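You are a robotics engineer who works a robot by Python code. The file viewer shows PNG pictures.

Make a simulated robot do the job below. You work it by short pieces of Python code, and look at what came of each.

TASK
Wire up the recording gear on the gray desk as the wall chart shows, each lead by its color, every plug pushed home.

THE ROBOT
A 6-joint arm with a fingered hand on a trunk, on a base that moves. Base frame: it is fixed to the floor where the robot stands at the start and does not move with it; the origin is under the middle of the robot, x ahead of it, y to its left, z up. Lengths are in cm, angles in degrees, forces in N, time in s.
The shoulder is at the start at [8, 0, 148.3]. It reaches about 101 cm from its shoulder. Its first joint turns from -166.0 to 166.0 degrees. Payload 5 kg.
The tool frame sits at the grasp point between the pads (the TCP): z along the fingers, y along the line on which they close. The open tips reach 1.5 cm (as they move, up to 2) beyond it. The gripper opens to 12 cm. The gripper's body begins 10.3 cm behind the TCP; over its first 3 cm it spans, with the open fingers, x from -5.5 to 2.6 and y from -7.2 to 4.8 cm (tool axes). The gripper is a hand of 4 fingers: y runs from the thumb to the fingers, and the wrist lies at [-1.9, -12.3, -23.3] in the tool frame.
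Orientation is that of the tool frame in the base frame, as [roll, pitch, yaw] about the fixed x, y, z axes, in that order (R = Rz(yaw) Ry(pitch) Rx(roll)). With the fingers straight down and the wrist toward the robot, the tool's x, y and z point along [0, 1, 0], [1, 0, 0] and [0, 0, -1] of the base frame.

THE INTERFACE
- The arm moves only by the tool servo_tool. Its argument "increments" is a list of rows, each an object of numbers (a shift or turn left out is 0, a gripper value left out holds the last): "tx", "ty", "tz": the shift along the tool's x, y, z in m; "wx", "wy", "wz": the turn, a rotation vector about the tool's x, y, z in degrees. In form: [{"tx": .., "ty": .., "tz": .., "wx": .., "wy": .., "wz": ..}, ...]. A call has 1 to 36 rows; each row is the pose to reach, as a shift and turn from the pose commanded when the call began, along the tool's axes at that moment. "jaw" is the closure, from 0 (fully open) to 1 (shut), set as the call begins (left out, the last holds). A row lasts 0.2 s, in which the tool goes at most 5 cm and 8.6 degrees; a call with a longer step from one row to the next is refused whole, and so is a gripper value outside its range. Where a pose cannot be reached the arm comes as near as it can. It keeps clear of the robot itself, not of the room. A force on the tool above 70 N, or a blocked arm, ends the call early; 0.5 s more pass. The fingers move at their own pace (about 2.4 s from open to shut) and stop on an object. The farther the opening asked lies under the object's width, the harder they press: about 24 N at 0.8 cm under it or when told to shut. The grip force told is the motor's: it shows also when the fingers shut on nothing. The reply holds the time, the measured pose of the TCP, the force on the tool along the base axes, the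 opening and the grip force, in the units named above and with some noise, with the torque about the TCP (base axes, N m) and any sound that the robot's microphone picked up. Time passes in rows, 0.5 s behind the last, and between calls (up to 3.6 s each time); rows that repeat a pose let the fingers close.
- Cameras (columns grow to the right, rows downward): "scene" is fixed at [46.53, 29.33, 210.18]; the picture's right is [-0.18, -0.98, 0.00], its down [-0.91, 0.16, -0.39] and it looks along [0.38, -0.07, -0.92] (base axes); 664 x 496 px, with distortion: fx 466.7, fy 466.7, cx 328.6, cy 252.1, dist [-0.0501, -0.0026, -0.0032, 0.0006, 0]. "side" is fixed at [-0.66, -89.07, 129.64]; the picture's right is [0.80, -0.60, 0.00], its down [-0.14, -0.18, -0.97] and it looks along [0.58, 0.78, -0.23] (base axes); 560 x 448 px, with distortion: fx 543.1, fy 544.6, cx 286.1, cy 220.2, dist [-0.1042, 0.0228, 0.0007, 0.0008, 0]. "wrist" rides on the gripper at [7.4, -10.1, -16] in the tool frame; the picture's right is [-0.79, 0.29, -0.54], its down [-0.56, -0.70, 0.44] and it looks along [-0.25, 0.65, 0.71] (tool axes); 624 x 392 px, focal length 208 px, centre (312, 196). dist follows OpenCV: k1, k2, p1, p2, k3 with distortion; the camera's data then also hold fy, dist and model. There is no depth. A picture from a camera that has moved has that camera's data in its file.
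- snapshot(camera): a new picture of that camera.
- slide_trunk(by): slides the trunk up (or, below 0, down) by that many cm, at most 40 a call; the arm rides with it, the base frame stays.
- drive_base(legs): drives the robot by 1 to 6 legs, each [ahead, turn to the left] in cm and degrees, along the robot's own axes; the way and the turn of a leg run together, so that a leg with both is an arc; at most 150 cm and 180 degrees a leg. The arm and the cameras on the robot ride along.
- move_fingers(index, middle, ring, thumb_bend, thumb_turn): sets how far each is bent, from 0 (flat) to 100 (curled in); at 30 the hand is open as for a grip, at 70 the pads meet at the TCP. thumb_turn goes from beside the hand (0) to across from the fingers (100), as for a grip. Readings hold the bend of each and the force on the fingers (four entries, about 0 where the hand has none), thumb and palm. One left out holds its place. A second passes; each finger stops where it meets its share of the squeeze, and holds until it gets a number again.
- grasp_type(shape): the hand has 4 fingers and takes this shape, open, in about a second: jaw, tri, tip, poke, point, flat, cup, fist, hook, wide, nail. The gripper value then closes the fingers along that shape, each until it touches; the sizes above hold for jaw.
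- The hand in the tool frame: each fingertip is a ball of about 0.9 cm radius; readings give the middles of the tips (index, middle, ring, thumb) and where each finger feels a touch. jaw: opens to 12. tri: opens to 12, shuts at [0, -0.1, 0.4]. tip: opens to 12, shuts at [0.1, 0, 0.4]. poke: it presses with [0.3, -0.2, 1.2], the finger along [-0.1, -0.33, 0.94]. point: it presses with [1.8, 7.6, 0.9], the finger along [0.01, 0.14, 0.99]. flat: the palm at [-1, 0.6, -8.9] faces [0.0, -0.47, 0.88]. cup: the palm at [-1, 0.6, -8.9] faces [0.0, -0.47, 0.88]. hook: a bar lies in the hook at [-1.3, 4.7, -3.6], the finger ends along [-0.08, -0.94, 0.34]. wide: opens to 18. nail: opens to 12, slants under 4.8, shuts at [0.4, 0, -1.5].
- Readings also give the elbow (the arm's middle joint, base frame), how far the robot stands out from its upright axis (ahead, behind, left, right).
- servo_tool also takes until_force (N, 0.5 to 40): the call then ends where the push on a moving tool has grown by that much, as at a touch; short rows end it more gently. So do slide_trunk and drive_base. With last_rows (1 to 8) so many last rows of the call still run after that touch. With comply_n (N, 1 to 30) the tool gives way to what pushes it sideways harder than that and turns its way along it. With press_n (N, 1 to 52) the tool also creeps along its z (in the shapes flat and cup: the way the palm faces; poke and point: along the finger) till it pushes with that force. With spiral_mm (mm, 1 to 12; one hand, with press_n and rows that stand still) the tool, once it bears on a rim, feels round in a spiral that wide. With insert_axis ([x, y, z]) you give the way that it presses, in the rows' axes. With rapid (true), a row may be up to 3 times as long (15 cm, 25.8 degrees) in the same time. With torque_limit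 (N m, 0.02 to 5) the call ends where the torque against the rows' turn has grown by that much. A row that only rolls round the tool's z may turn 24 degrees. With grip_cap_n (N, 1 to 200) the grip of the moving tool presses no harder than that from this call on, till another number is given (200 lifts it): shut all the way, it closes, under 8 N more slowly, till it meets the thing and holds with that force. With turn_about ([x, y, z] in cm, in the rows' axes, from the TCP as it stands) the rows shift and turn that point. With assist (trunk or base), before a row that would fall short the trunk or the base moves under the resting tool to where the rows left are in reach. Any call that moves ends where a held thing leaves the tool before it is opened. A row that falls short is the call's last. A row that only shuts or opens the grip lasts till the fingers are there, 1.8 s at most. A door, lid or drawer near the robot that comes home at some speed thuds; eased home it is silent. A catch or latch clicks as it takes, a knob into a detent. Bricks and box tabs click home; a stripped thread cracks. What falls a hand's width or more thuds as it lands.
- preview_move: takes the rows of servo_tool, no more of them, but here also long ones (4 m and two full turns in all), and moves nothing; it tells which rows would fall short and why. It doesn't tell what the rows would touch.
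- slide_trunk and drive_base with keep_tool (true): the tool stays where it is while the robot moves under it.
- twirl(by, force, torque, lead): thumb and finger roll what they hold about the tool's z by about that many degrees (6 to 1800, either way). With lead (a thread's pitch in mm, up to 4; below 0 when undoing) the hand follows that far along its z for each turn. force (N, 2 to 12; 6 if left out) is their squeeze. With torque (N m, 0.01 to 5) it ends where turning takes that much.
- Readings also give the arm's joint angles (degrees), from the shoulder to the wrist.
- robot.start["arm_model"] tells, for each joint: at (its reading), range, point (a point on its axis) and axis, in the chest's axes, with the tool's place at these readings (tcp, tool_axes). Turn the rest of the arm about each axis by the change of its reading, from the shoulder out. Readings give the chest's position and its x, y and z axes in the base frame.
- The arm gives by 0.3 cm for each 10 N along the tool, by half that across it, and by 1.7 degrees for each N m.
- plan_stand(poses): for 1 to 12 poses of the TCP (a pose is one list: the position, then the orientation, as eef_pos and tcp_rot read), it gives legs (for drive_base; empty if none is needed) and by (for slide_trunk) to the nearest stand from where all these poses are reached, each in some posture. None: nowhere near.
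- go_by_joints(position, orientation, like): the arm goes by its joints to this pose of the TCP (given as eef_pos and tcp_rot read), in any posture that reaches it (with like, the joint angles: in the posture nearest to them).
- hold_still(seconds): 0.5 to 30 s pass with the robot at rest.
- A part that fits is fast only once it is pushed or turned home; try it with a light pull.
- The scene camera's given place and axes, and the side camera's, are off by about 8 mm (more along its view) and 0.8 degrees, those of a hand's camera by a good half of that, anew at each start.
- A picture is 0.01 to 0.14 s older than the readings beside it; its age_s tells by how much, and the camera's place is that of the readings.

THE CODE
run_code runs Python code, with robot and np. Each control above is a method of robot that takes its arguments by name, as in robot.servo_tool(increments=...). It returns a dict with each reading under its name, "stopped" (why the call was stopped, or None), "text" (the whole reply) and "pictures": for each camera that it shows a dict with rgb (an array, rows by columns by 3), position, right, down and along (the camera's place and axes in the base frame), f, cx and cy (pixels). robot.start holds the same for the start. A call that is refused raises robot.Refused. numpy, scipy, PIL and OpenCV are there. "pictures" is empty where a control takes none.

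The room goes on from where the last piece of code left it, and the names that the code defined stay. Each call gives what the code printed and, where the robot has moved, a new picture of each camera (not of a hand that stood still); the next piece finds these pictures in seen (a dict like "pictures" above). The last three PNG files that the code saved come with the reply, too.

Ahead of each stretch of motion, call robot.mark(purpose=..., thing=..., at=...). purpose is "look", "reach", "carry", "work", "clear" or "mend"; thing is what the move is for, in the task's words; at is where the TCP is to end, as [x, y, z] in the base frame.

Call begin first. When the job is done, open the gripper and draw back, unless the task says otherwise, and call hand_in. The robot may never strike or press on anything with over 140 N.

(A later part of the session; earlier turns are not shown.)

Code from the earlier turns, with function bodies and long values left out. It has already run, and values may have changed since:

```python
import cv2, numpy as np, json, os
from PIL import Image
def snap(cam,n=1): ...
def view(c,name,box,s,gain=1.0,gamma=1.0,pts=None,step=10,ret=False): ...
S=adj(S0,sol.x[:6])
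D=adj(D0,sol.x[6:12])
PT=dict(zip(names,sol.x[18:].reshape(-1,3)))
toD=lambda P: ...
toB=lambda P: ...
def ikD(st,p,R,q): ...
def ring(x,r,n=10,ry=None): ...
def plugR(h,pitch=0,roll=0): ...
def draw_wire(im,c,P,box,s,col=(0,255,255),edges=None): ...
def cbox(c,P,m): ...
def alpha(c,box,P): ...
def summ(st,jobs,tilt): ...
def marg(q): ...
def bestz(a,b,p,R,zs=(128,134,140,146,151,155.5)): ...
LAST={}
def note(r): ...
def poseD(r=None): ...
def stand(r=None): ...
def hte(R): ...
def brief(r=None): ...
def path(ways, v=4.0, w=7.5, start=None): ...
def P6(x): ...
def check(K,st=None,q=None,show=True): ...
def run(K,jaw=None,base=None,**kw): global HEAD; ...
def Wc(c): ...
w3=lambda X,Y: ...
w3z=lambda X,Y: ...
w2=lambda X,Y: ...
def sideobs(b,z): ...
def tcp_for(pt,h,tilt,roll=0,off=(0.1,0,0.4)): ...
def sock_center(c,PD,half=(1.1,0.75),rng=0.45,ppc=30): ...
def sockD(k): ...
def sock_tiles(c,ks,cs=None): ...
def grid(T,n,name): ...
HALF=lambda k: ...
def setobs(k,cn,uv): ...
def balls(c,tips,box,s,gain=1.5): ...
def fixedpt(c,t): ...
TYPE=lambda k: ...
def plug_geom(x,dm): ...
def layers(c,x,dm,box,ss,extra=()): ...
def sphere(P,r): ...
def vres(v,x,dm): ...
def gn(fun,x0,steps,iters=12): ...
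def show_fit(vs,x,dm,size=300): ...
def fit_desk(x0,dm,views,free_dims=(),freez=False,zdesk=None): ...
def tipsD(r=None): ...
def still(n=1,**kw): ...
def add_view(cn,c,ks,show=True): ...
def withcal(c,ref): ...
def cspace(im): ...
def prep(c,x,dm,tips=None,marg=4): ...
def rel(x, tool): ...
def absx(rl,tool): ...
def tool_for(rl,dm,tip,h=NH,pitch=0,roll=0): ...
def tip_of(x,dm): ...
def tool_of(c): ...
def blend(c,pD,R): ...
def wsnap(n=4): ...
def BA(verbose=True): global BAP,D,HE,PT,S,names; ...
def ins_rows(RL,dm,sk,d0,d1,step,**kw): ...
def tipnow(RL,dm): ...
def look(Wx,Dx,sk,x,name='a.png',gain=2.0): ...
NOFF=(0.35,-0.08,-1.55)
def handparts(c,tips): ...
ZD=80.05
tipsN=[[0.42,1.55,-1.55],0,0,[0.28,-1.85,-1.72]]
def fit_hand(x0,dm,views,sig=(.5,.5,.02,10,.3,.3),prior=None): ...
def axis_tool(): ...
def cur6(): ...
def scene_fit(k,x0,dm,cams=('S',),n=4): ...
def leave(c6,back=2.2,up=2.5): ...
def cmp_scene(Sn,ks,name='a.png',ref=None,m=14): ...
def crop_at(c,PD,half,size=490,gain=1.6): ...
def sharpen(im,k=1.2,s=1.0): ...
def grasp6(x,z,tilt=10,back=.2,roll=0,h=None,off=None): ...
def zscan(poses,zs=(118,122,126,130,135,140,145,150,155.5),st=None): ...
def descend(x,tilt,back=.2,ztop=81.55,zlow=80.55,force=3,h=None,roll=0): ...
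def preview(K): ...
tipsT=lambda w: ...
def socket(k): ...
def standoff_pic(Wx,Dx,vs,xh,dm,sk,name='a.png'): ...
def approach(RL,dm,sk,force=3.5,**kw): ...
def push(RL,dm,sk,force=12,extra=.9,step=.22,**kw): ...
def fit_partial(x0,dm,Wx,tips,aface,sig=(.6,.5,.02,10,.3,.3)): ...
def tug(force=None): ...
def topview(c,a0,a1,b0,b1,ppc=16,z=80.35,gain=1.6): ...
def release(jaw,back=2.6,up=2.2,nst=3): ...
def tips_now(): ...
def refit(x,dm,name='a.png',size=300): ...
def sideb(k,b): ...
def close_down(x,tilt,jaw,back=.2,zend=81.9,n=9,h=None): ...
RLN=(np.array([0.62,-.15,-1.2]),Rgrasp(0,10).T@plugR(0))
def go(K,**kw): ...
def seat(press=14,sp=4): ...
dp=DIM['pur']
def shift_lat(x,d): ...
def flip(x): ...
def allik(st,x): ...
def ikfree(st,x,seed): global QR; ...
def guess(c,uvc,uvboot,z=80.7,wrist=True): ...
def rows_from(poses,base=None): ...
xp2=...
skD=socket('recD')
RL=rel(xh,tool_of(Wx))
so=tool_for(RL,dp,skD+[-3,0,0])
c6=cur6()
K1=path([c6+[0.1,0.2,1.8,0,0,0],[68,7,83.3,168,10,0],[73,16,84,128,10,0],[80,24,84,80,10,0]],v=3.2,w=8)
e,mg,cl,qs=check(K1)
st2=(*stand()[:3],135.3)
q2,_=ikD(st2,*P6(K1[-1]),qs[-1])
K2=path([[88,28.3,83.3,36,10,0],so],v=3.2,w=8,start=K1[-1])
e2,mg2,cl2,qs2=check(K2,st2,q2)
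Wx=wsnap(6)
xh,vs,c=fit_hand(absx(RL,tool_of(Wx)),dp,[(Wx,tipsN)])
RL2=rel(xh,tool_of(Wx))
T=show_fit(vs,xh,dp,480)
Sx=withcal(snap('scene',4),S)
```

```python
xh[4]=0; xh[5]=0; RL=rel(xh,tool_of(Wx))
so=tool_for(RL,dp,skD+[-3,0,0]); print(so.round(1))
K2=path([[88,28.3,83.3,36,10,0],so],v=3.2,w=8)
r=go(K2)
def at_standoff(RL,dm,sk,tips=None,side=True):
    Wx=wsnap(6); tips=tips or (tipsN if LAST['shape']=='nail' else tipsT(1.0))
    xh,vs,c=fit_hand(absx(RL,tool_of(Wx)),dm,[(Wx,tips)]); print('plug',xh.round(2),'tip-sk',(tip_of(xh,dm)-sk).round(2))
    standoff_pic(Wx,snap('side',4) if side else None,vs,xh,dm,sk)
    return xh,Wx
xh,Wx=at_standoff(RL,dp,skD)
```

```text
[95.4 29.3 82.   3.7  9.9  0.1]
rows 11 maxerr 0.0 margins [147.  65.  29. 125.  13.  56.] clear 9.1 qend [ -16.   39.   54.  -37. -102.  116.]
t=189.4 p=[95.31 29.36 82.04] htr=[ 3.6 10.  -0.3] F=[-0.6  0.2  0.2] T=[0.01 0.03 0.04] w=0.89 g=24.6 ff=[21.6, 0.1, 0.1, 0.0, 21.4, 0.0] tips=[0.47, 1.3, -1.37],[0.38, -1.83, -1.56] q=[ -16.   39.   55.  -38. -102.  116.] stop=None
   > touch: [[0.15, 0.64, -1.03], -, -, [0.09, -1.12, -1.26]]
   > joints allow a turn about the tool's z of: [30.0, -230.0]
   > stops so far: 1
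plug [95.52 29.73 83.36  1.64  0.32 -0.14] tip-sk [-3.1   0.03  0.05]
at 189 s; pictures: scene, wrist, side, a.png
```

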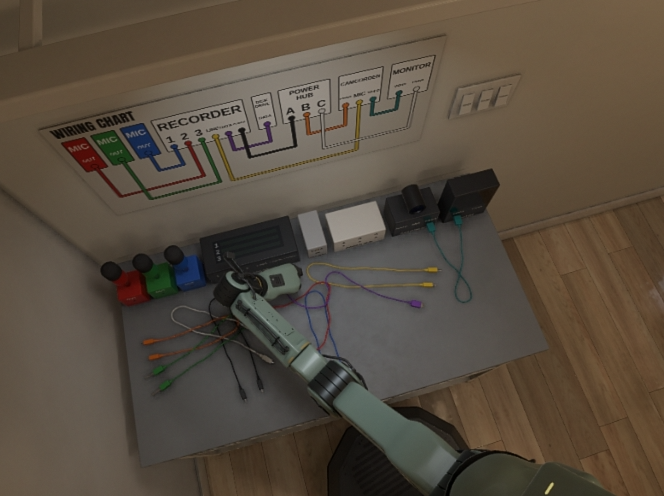

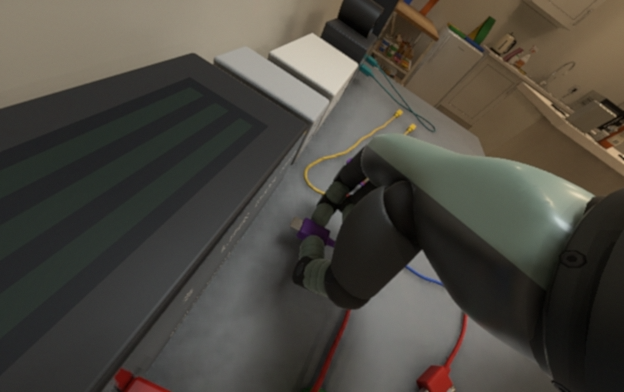

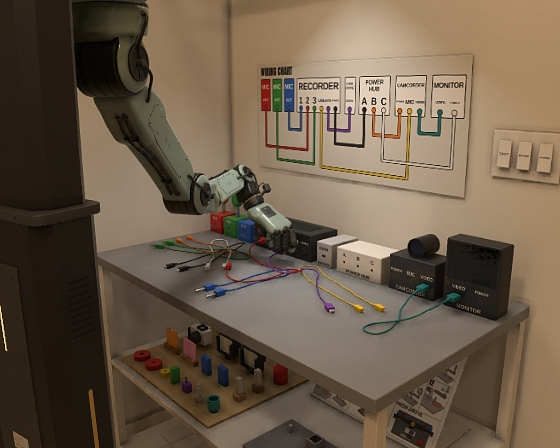

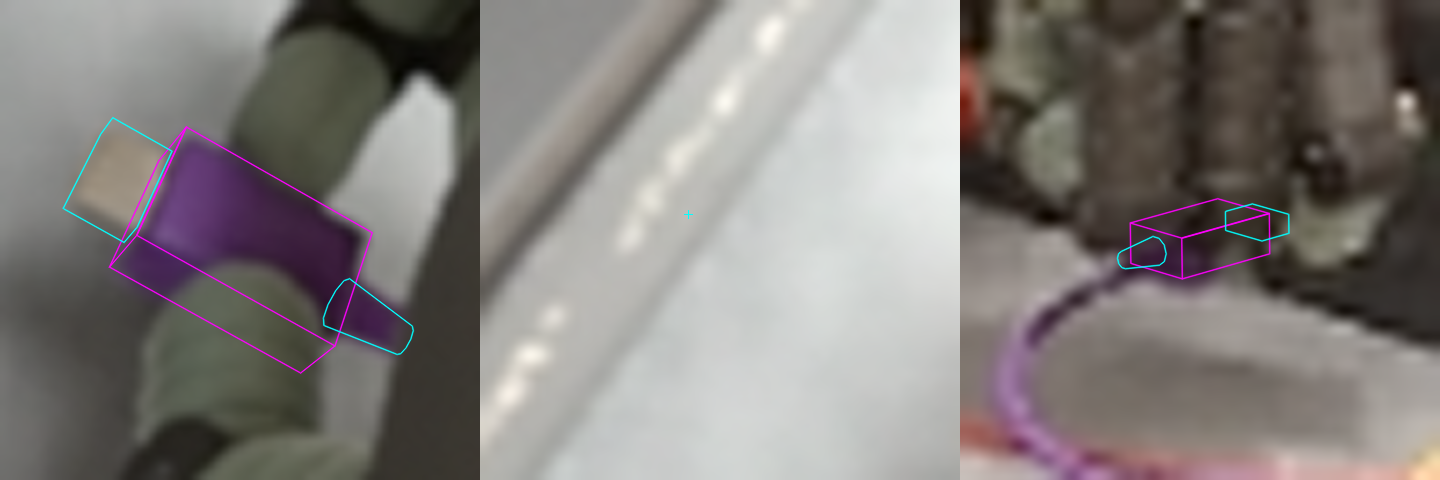

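```python
xh[4]=0; xh[5]=0; RL=rel(xh,tool_of(Wx))
robot.mark(purpose='work',thing='purple plug into recorder DATA',at=toB(tool_for(RL,dp,skD+[.85,0,0])[:3]).round(1).tolist())
r=approach(RL,dp,skD)
if r is not None and 'snap' not in r['text']:
    ok=seat(press=14,sp=4); print(ok,'tip-sk',(tipnow(RL,dp)-skD).round(2))
Wx=wsnap(); look(Wx,snap('side',4),skD,None)
```

```text
rows 15 maxerr 0.0 margins [148.  75.  34. 126.  14.  51.] clear 8.6 qend [-14.  49.  36. -37. -95. 121.]
t=192.3 p=[98.45 29.14 81.97] htr=[ 2.3 10.1  0.4] F=[-1.1 -0.8  0.3] T=[-0.02 -0.02  0.  ] w=0.89 g=23.3 ff=[21.6, 0.0, 0.0, 0.0, 21.4, 0.0] tips=[0.47, 1.3, -1.37],[0.38, -1.83, -1.56] q=[-14.  46.  42. -37. -97. 120.] stop=stopped in row 11: the force on the tool changed by as much as was asked; the commanded pose now lies on the row's line, as far along as the tool got
   > touch: [[0.25, 0.72, -1.01], -, -, [0.01, -1.09, -1.14]]
   > joints allow a turn about the tool's z of: [10.0, -210.0]
   > stops so far: 1
   > stopped in row 11: the force on the tool changed by as much as was asked; the commanded pose now lies on the row's line, as far along as the tool got
tip-sk [ 0.1  -0.18 -0.08]
t=201.0 p=[99.33 29.36 82.34] htr=[ 3.3 15.7 -0.1] F=[-4.2  0.7  0.9] T=[ 0.   -0.08  0.07] w=1.04 g=23.8 ff=[21.3, 0.0, 0.0, 0.1, 22.3, 0.0] tips=[0.63, 1.26, -1.53],[0.29, -1.81, -1.69] q=[-15.  43.  47. -40. -95. 121.] stop=stopped in row 3: it sank and bears again, or is held from two sides; the commanded pose is now the measured one
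   > mean force: [-6.26, -0.69, 0.15]
   > touch: [[0.31, 0.73, -1.22], -, -, [0.35, -1.08, -1.52]]
   > joints allow a turn about the tool's z of: [20.0, -220.0]
   > the tool went since the first touch: [0.85, 0.23, 0.29]
   > stops so far: 1
   > stopped in row 3: it sank and bears again, or is held from two sides; the commanded pose is now the measured one
False tip-sk [0.83 0.08 0.53]
at 201 s; pictures: scene, wrist, side, a.png
```

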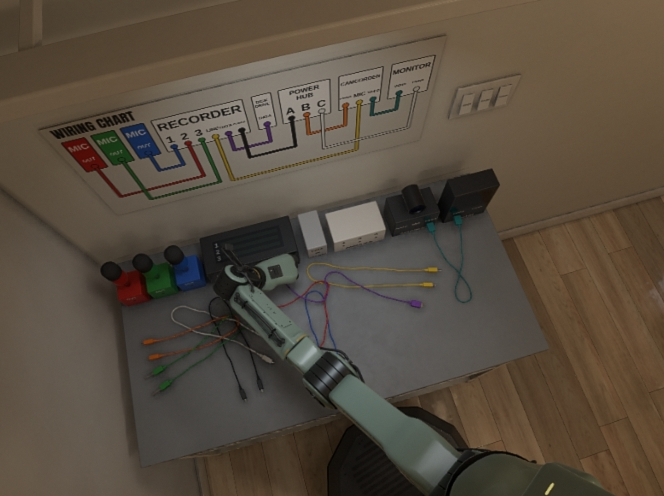

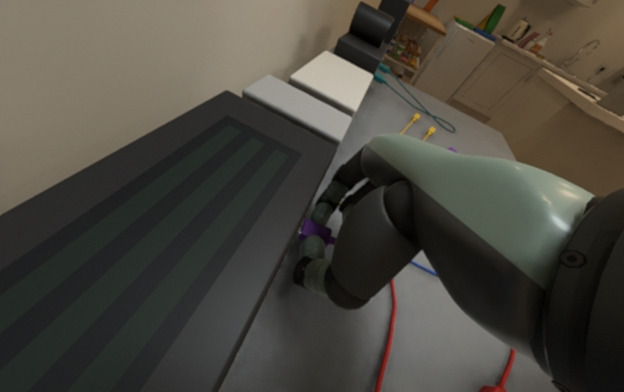

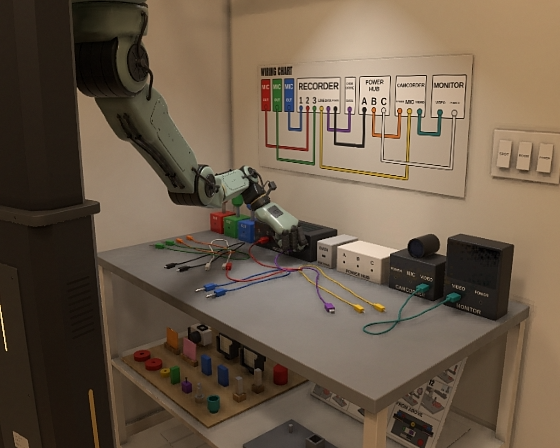

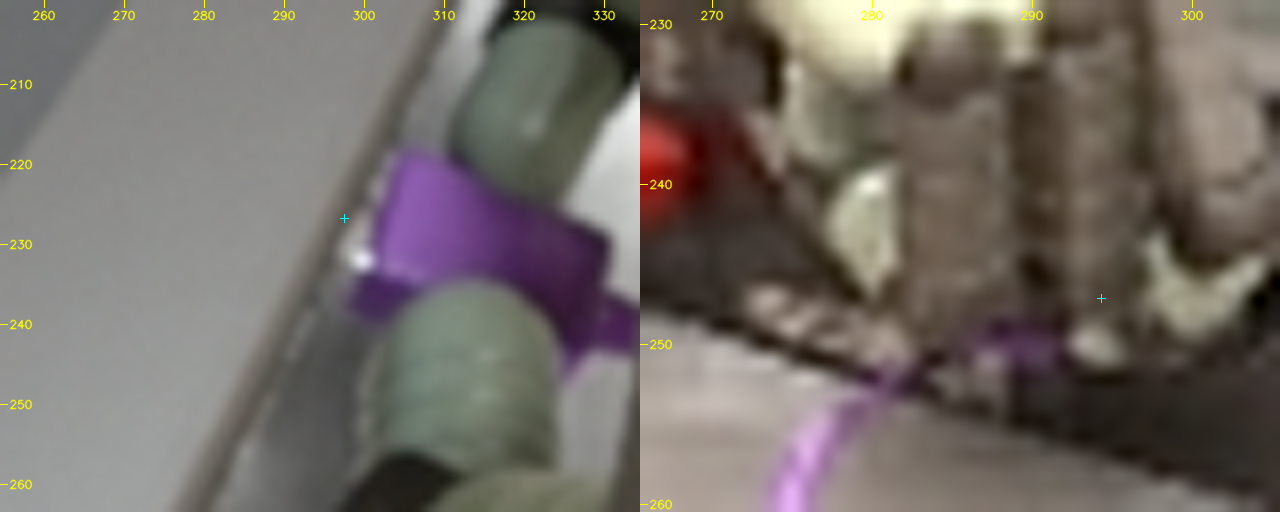

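```python
Wx=wsnap(8)
x0=absx(RL,tool_of(Wx)); print('rigid',x0.round(2))
for pit in (x0[4],0):
    xx=x0.copy(); xx[4]=pit
    x,vs,d=fit_partial(xx,dp,Wx,tipsN,skD[0]-.35); print(x.round(2),d[3],'tip-sk',(tip_of(x,dp)-skD).round(2),'rel',rel(x,tool_of(Wx))[0].round(2))
T=show_fit(vs,x,dp,480); T.append(view(Wx,'',(285,205,345,265),8,2.4,.8,ret=True,step=0))
Dx=snap('side',8); T+=show_fit([prep(withcal(Dx,D),x,dp,marg=9)],x,dp,480); grid(T,3,'a.png')
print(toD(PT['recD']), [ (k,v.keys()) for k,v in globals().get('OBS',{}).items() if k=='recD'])
```

```text
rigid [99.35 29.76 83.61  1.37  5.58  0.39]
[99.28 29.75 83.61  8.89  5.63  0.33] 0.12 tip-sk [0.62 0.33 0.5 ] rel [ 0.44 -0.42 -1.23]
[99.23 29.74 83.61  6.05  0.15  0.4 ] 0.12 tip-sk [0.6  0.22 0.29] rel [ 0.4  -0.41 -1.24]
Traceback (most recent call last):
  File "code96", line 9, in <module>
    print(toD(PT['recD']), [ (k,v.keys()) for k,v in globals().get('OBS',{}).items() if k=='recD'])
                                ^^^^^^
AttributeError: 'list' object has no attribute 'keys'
at 201 s; pictures: a.png
```

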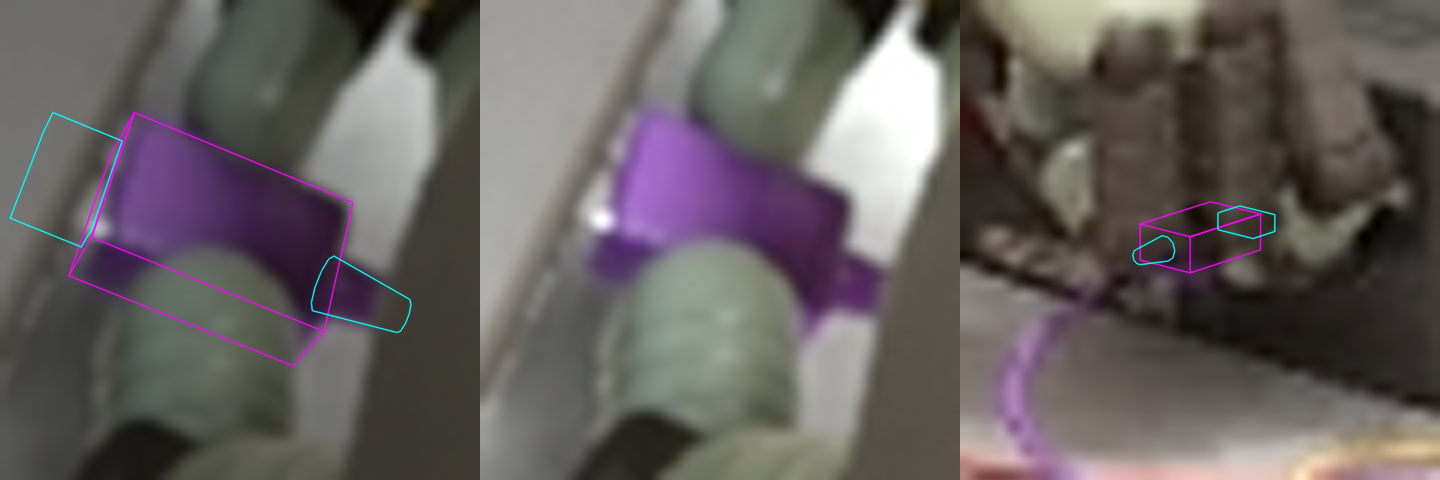

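```python
c6=cur6(); tg=c6+[0,.2,-.22,-2,-2.5,0]
K=np.array([c6+(tg-c6)*f for f in (.34,.67,1,1,1,1)])
r=run(K,press_n=14,insert_axis=axis_tool())
print('tip-sk',(tipnow(RL,dp)-skD).round(2))
Wx=wsnap(); look(Wx,snap('side',4),skD,None)
```

```text
t=202.4 p=[99.47 29.52 82.16] htr=[ 0.7 13.3 -0. ] F=[-11.7  -0.5   1.7] T=[ 0.02 -0.2  -0.02] w=1.1 g=24.1 ff=[22.3, 0.1, 0.0, 0.0, 22.2, 0.1] tips=[0.63, 1.26, -1.53],[0.29, -1.81, -1.69] q=[-14.  48.  38. -38. -94. 124.] stop=None
   > mean force: [-10.36, -1.99, 3.21]
   > touch: [[0.32, 0.81, -1.35], -, -, [0.29, -1.06, -1.44]]
   > joints allow a turn about the tool's z of: [10.0, -210.0]
   > heard: snap
   > stops so far: 1
tip-sk [1.06 0.13 0.25]
at 202 s; pictures: scene, wrist, side, a.png
```

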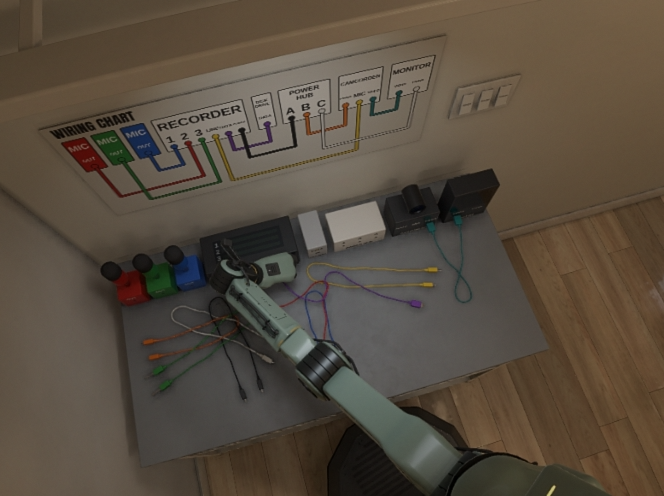

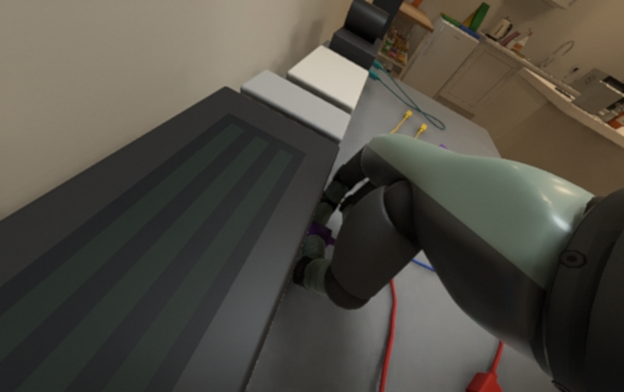

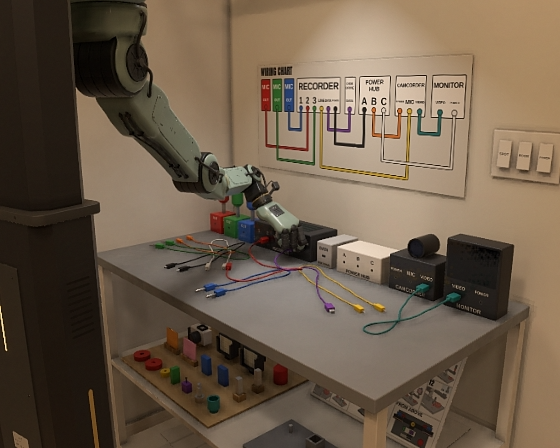

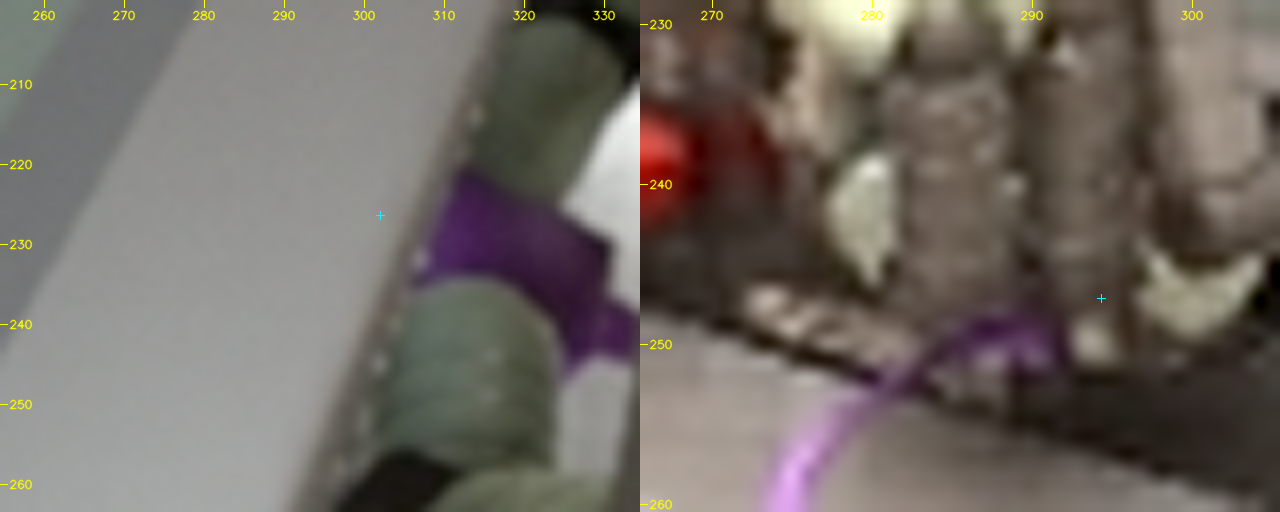

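```python
def tug(pull=2.0):
    c6=cur6(); f0=toD(LAST['ft_force'])[0]
    K=np.array([c6+[-d,0,0,0,0,0] for d in np.arange(.1,1.05,.1)])
    return run(K,until_force=float(np.clip(pull-f0*.85,2.5,14)))
r=tug()
Sx=withcal(snap('scene',6),S); Dx=withcal(snap('side',6),D)
g1=guess(Sx,(417.5,304),(411,302.5),wrist=False); print(g1.round(1))
xp1,_,vs=fit_desk(g1,dp,[(Sx,None),(Dx,None)],zdesk=ZD); print(xp1.round(2)); grid(show_fit(vs,xp1,dp),2,'a.png')
xp1[3]%=360
zscan([(f'A t{t} r{r_}',grasp6(xp1,80.5,t,roll=r_,off=NOFF)) for t,r_ in ((10,0),(14,0),(10,6),(14,6))],zs=(140,143,146,149,151,153,155.2))
Image.fromarray(topview(Sx,55,105,-30,55,ppc=14)).save('b.png')
```

```text
t=204.6 p=[99.31 29.56 82.01] htr=[ 0.8 13.2  0.1] F=[6.5 1.6 1.2] T=[-0.06  0.07  0.  ] w=1.05 g=24.4 ff=[21.0, 0.1, 0.1, 0.0, 22.4, 0.1] tips=[0.63, 1.26, -1.53],[0.53, -1.76, -1.48] q=[-15.  46.  40. -38. -95. 123.] stop=None
   > touch: [[0.62, 0.68, -1.3], -, -, [0.58, -1.05, -1.5]]
   > joints allow a turn about the tool's z of: [10.0, -220.0]
   > stops so far: 1
[  78.4   -6.5   80.5 -121.     0.     0. ]
[  78.8    -5.91   80.52 -119.24    0.      0.  ]
A t10 r0 140:-- 143:-- 146:7/6 149:-- 151:-- 153:-- 155.2:--
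A t14 r0 140:-- 143:-- 146:10/5 149:-- 151:-- 153:-- 155.2:--
A t10 r6 140:-- 143:-- 146:4/8 149:11/8 151:10/8 153:-- 155.2:--
A t14 r6 140:-- 143:-- 146:5/7 149:14/7 151:-- 153:-- 155.2:--
at 205 s; pictures: scene, wrist, side, a.png, b.png
```

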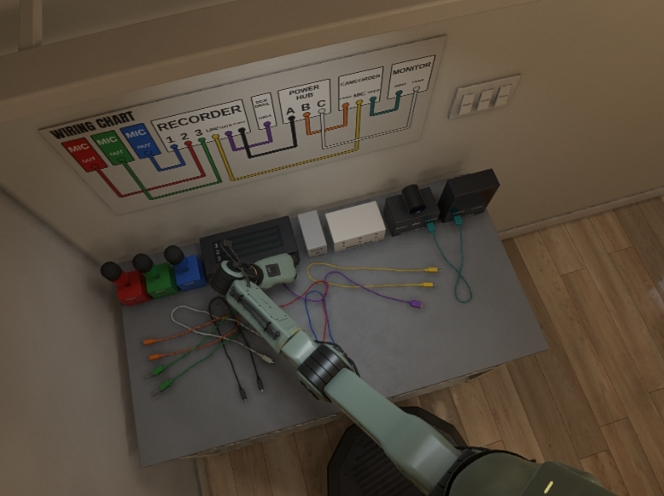

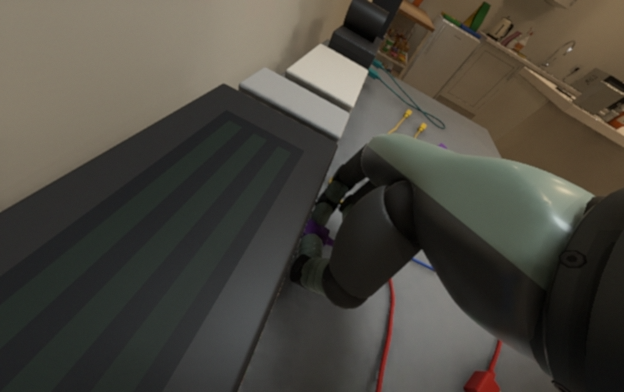

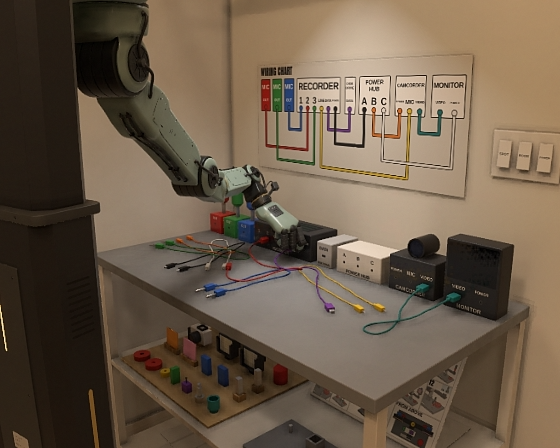

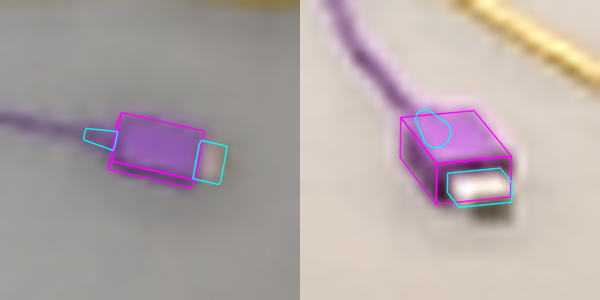

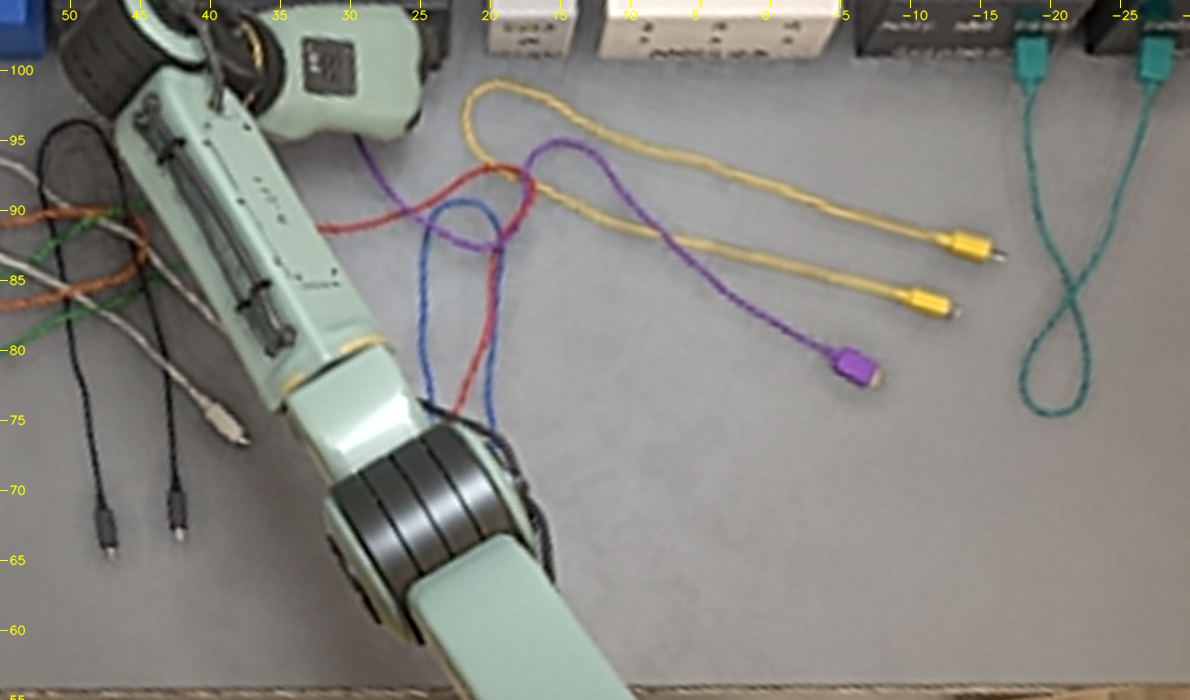

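```python
def tug(force=4.):
    c6=cur6()
    K=np.array([c6+[-d,0,0,0,0,0] for d in np.arange(.1,.85,.1)])
    return run(K,until_force=force)
skK=socket('disk')
zscan([('disk in',tool_for((RLN[0],RLN[1]),dp,skK+[1.1,0,0])),('P1',grasp6(xp1,80.5,13,off=NOFF)),('P1hv',grasp6(xp1,82.1,13,off=NOFF))],zs=(142,143,144,145,146,147,148))
robot.mark(purpose='clear',thing='purple plug at recorder DATA',at=toB(cur6()[:3]+[-3,0,13]).round(1).tolist())
K=release(.76); r=run(K,jaw=.76)
r=note(robot.slide_trunk(by=146.3-stand()[3])); brief(r); print(stand())
hv=grasp6(xp1,82.1,13,off=NOFF)
K=path([[90,22,93,50,12,0],[84,10,89.5,120,12,0],[80,0,85.5,190,13,0],[hv[0]+.3,hv[1]+1,82,233,13,0],hv],v=4,w=8)
e,mg,cl,qs=check(K); print(qs[:,1].min(),qs[:,5].min())
Wx=wsnap(); view(Wx,'a.png',(180,150,400,330),4,1.8,.8,step=20)
```

```text
disk in 142:27/8 143:28/8 144:25/8 145:20/8 146:15/8 147:5/8 148:--
P1 142:-- 143:-- 144:2/5 145:5/5 146:9/5 147:-0/5 148:--
P1hv 142:-- 143:-- 144:-- 145:0/6 146:3/6 147:6/6 148:10/6
t=208.2 p=[96.27 29.44 84.23] htr=[ 0.9 13.2  0.1] F=[-0.2 -0.9 -0.2] T=[ 0.03  0.01 -0.01] w=2.99 g=0.0 ff=[0.1, 0.0, 0.1, 0.0, 0.0, 0.0] tips=[0.27, 2.4, -1.51],[0.37, -2.5, -1.66] q=[ -16.   40.   56.  -39. -103.  118.] stop=None
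   > joints allow a turn about the tool's z of: [40.0, -250.0]
   > stops so far: 1
t=210.1 p=[96.4  29.45 95.1 ] htr=[ 0.9 13.2  0.1] F=[0.7 0.8 0.6] T=[ 0.03 -0.    0.02] w=2.99 g=0.1 ff=[0.1, 0.0, 0.1, 0.1, 0.0, 0.1] tips=[0.27, 2.4, -1.51],[0.37, -2.5, -1.66] q=[ -16.   40.   56.  -39. -104.  118.] stop=None
   > stops so far: 1
(np.float64(27.425547281838185), np.float64(6.333834248830502), np.float64(15.731082363101189), np.float64(146.22))
rows 32 maxerr 1.01 margins [127.  68.  32. 124.   0.  12.] clear 6.2 qend [  29.   39.   34.   -1. -111. -160.]
2.3482589846728845 -115.0
at 210 s; pictures: scene, wrist, side, a.png
```

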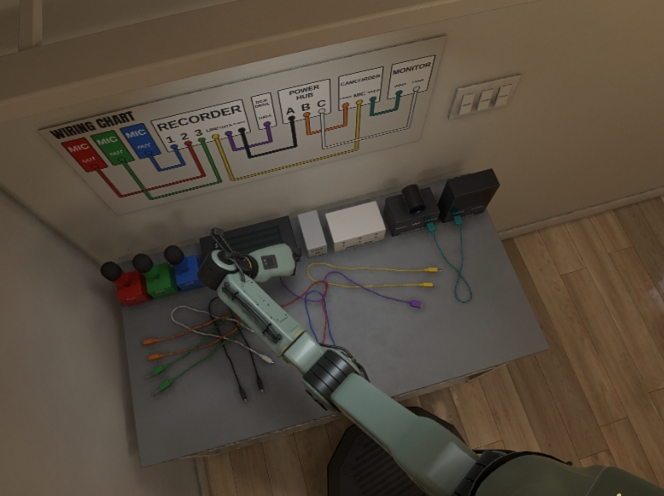

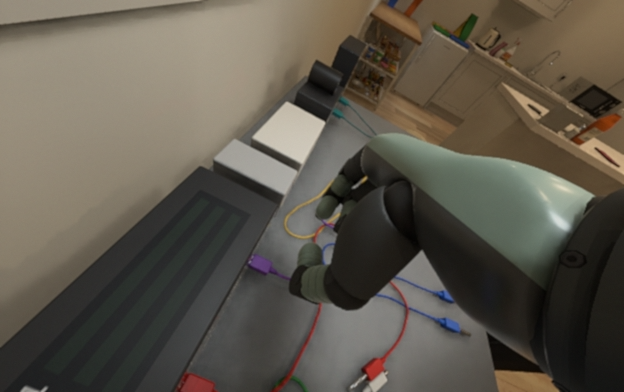

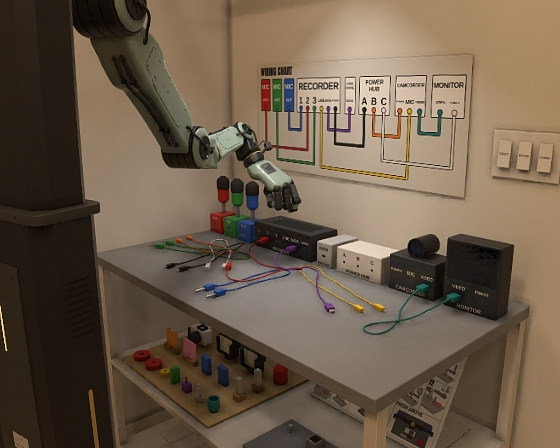

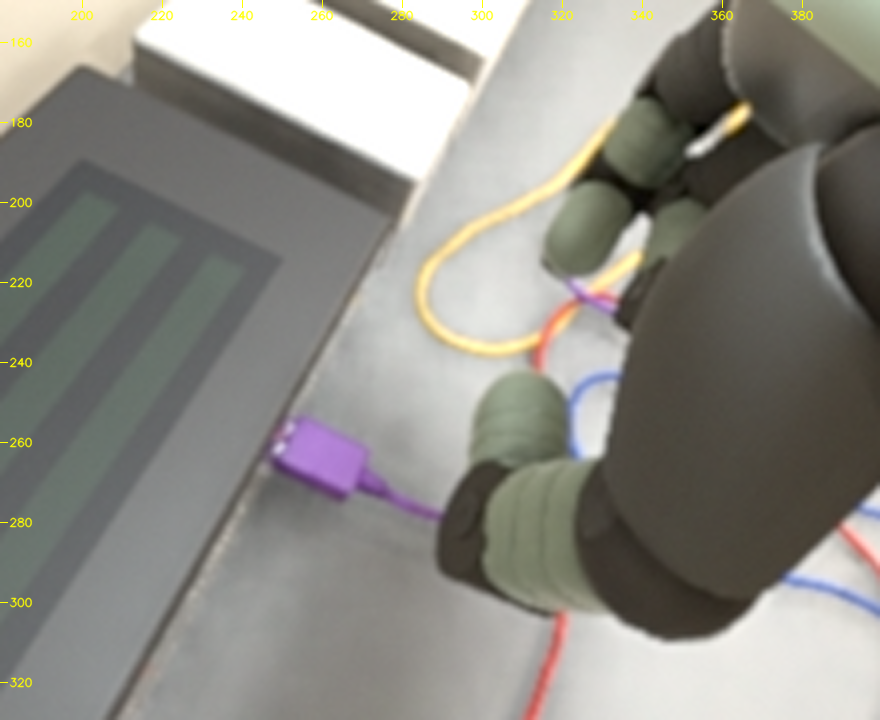

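```python
for ways in ([[90,22,92,50,12,0],[84,10,87,120,12,0],[81,0,83.2,190,13,0],[hv[0]+.8,hv[1]+.8,81.3,230,13,0],hv],
             [[90,22,92,50,12,0],[85,10,87,120,12,0],[82.5,-1,83.2,190,13,0],[hv[0]+1.2,hv[1]+.2,81.4,228,13,0],hv]):
    K=path(ways,v=4,w=8); e,mg,cl,qs=check(K); print(qs[:,5].round(0)[-14:],qs[:,3].round(0)[-14:])
```

```text
rows 32 maxerr 0.0 margins [128.  68.  28. 124.   4.  12.] clear 6.2 qend [  29.   39.   34.   -1. -111. -160.]
[ -94.  -98. -102. -104. -107. -109. -110. -110. -111. -110. -110. -110.
 -111. -111.] [81. 76. 71. 65. 60. 54. 49. 44. 39. 35. 32. 30. 32. 34.]
rows 32 maxerr 0.0 margins [128.  68.  22. 124.   4.  12.] clear 6.2 qend [  29.   39.   34.   -1. -111. -160.]
[ -94.  -97. -100. -103. -105. -106. -107. -107. -107. -106. -106. -108.
 -110. -111.] [78. 72. 66. 60. 54. 47. 41. 35. 29. 25. 24. 26. 31. 34.]
at 210 s; pictures: none, as the robot has not moved
```

```python
K=path([[90,22,92,50,12,0],[84.5,10,87,120,12,0],[81.6,-.4,83.2,190,13,0],[hv[0]+.9,hv[1]+.6,81.3,229,13,0],hv],v=4,w=8)
robot.mark(purpose='reach',thing='second purple plug',at=toB(hv[:3]).round(1).tolist())
r=go(K,jaw=.755)
if r: xp1,Wx=refit(xp1,dp); view(Wx,'b.png',(220,170,400,330),5,1.8,.8,step=20)
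```

```text
rows 32 maxerr 0.0 margins [128.  68.  27. 124.   4.  12.] clear 6.2 qend [  29.   39.   34.   -1. -111. -160.]
t=216.9 p=[78.62 -5.62 80.6 ] htr=[-119.    13.    -0.2] F=[-0.1  0.2  0.1] T=[ 0.    0.02 -0.02] w=2.99 g=0.1 ff=[0.0, 0.0, 0.0, 0.1, 0.0, 0.0] tips=[0.27, 2.4, -1.51],[0.37, -2.5, -1.66] q=[  29.   38.   34.   -1. -112. -160.] stop=None
   > joints allow a turn about the tool's z of: [320.0, -10.0]
   > stops so far: 1
refit [ 78.79  -6.03  80.52 239.98   0.     0.  ] moved [-0.01 -0.13 -0.78]
at 217 s; pictures: scene, wrist, side, a.png, b.png
```

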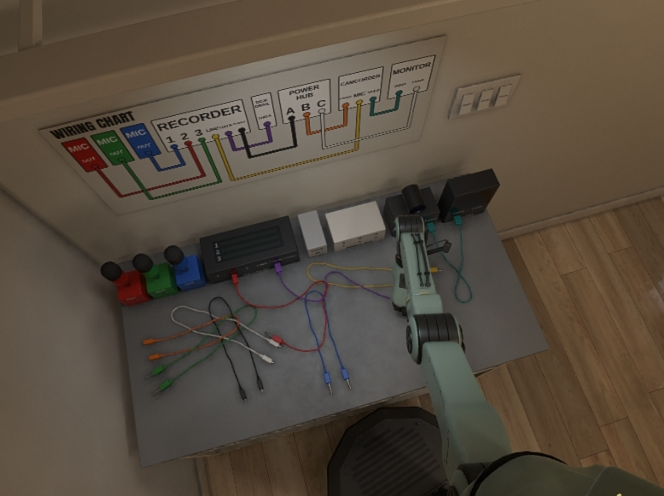

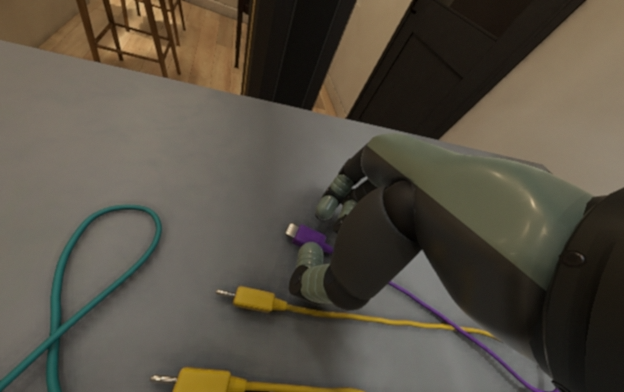

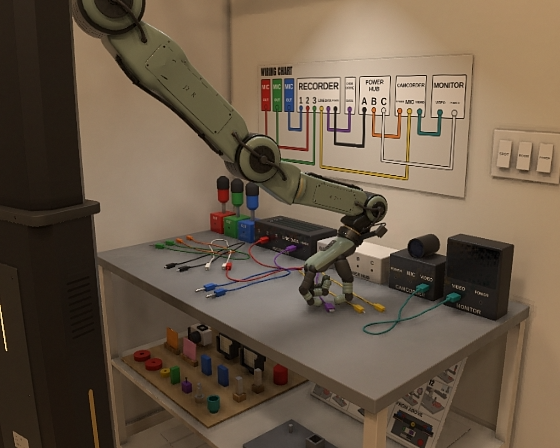

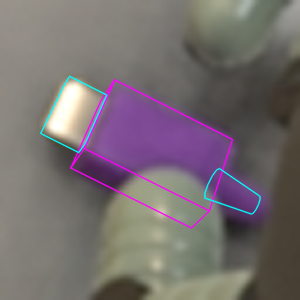

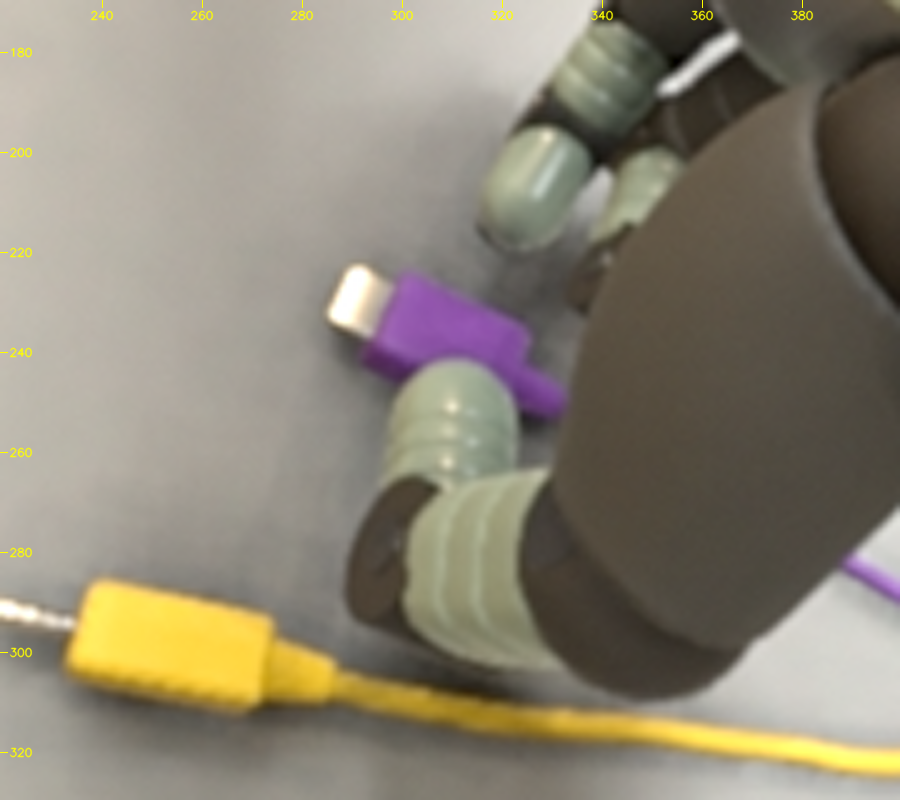

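```python
r=descend(xp1,13)
r=still(2,jaw=1.0,press_n=3)
Wx=wsnap(); x0=xp1.copy(); x0[2]=80.65
xh,vs,c=fit_hand(x0,dp,[(Wx,tipsN)]); print(xh.round(2)); xh[4]=0; xh[5]=0
RL=rel(xh,tool_of(Wx)); print(RL[0].round(2)); grid(show_fit(vs,xh,dp,400),1,'a.png')
so=tool_for(RL,dp,skK+[-3,0,0]); c6=cur6(); print(so.round(1),c6.round(1))
K1=path([c6+[0.3,0.3,1.5,-4,0,0],[79.5,-1.5,82.3,195,13,0],[80,6,83.5,135,13,0],[84,13,83.6,70,13,0],[91,16.6,82.8,20,13,0],so],v=3.2,w=8)
e,mg,cl,qs=check(K1); print('J2',qs[:,1].min(),qs[:,5].round(0))
```

```text
t=219.0 p=[78.93 -5.83 79.44] htr=[-120.1   13.     0.5] F=[ 0.6 -1.2  1. ] T=[ 0.01 -0.    0.01] w=2.98 g=0.0 ff=[0.7, 0.1, 0.0, 0.1, 0.3, 0.0] tips=[0.42, 2.42, -1.51],[0.17, -2.41, -1.77] q=[  30.   42.   24.   -0. -105. -159.] stop=stopped in row 8: the force on the tool changed by as much as was asked; the commanded pose now lies on the row's line, as far along as the tool got
   > touch: [[-0.17, 1.68, -0.69], -, -, -]
   > joints allow a turn about the tool's z of: [320.0, -10.0]
   > stops so far: 1
   > stopped in row 8: the force on the tool changed by as much as was asked; the commanded pose now lies on the row's line, as far along as the tool got
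t=220.3 p=[78.92 -6.   79.2 ] htr=[-120.    12.9    0.3] F=[-0.3  0.   1.2] T=[0.03 0.04 0.02] w=1.49 g=18.8 ff=[18.2, 0.1, 0.0, 0.0, 16.8, 0.0] tips=[0.52, 1.43, -1.55],[0.3, -1.81, -1.87] q=[  30.   42.   24.   -0. -105. -159.] stop=None
   > mean force: [-0.1, 0.04, 2.62]
   > touch: [[0.08, 0.8, -1.09], -, -, [0.0, -1.0, -1.2]]
   > joints allow a turn about the tool's z of: [320.0, -10.0]
   > stops so far: 1
[ 7.8970e+01 -6.3300e+00  8.0650e+01  2.4132e+02  1.2000e-01  6.0000e-02]
[ 0.5  -0.29 -1.35]
[95.5 17.1 81.9 -1.  13.   0.3] [ 78.9  -6.   79.2 240.   12.9   0.3]
rows 32 maxerr 0.0 margins [126.  61.  28. 125.   4.  15.] clear 6.2 qend [ -6.  32.  49. -39. -86. 122.]
J2 -4.674879559179714 [-109. -110. -111. -111. -111. -111. -110. -109. -107. -104. -101.  -98.
  -94.  -89.  -85.  -80.  -74.  -69.  -65.  -61.  -59.  -58.  -59.  -62.
  -66.  -70.  -74.  -78.  -82.  -85.  -86.  -86.]
at 220 s; pictures: scene, wrist, side, a.png
```

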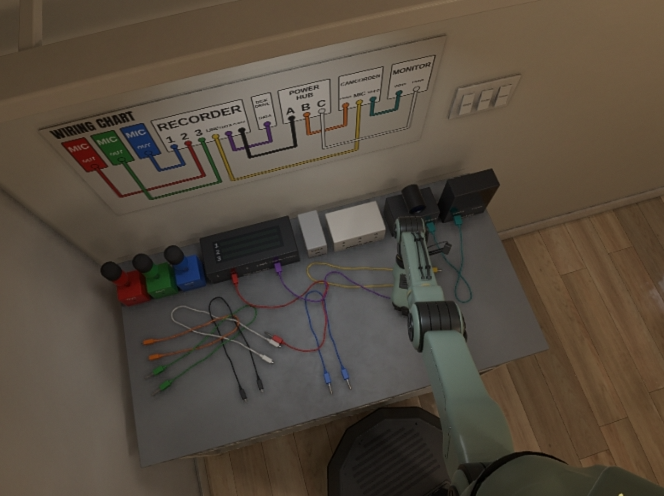

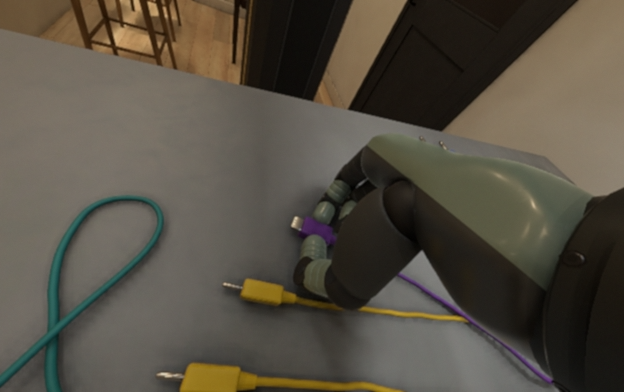

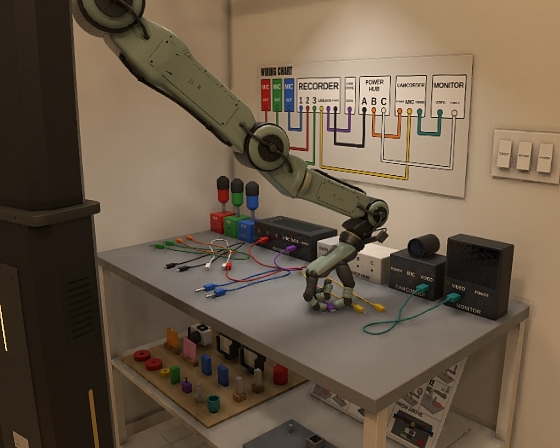

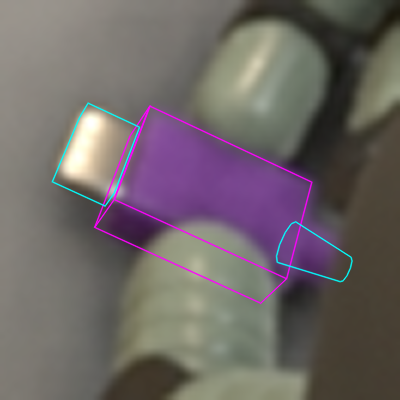

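```python
x0[2]=80.52; xh,vs,c=fit_hand(x0,dp,[(Wx,tipsN)]); xh[4]=0; xh[5]=0; RL=rel(xh,tool_of(Wx)); print(RL[0].round(2))
so=tool_for(RL,dp,skK+[-3,0,0])
K1=path([c6+[0.3,0.3,1.5,-4,0,0],[79,-1.5,82.3,195,13,0],[79,6,83.5,135,13,0],[83,13,83.8,70,13,0],[90.5,16.6,83,20,13,0],so],v=3.2,w=8)
robot.mark(purpose='carry',thing='second purple plug to the disk',at=toB(so[:3]).round(1).tolist())
r=go(K1)
xh,Wx=at_standoff(RL,dp,skK)
```

```text
[ 0.45 -0.19 -1.23]
rows 32 maxerr 0.0 margins [125.  60.  28. 125.   3.  15.] clear 6.2 qend [ -6.  32.  49. -38. -86. 122.]
t=227.3 p=[95.56 17.01 82.22] htr=[-1.2 13.2  0.2] F=[-0.6  0.1  0. ] T=[-0.01  0.03  0.  ] w=1.17 g=10.9 ff=[16.6, 0.0, 0.1, 0.0, 16.5, 0.0] tips=[0.81, 1.38, -1.53],[0.57, -1.79, -1.69] q=[ -6.  32.  48. -39. -86. 122.] stop=None
   > touch: [[0.84, 0.66, -1.29], -, -, [0.45, -1.04, -1.36]]
   > joints allow a turn about the tool's z of: [30.0, -210.0]
   > stops so far: 1
plug [ 95.84  17.38  83.5  -10.76   0.47  -0.14] tip-sk [-2.85 -0.41  0.18]
at 228 s; pictures: scene, wrist, side, a.png
```

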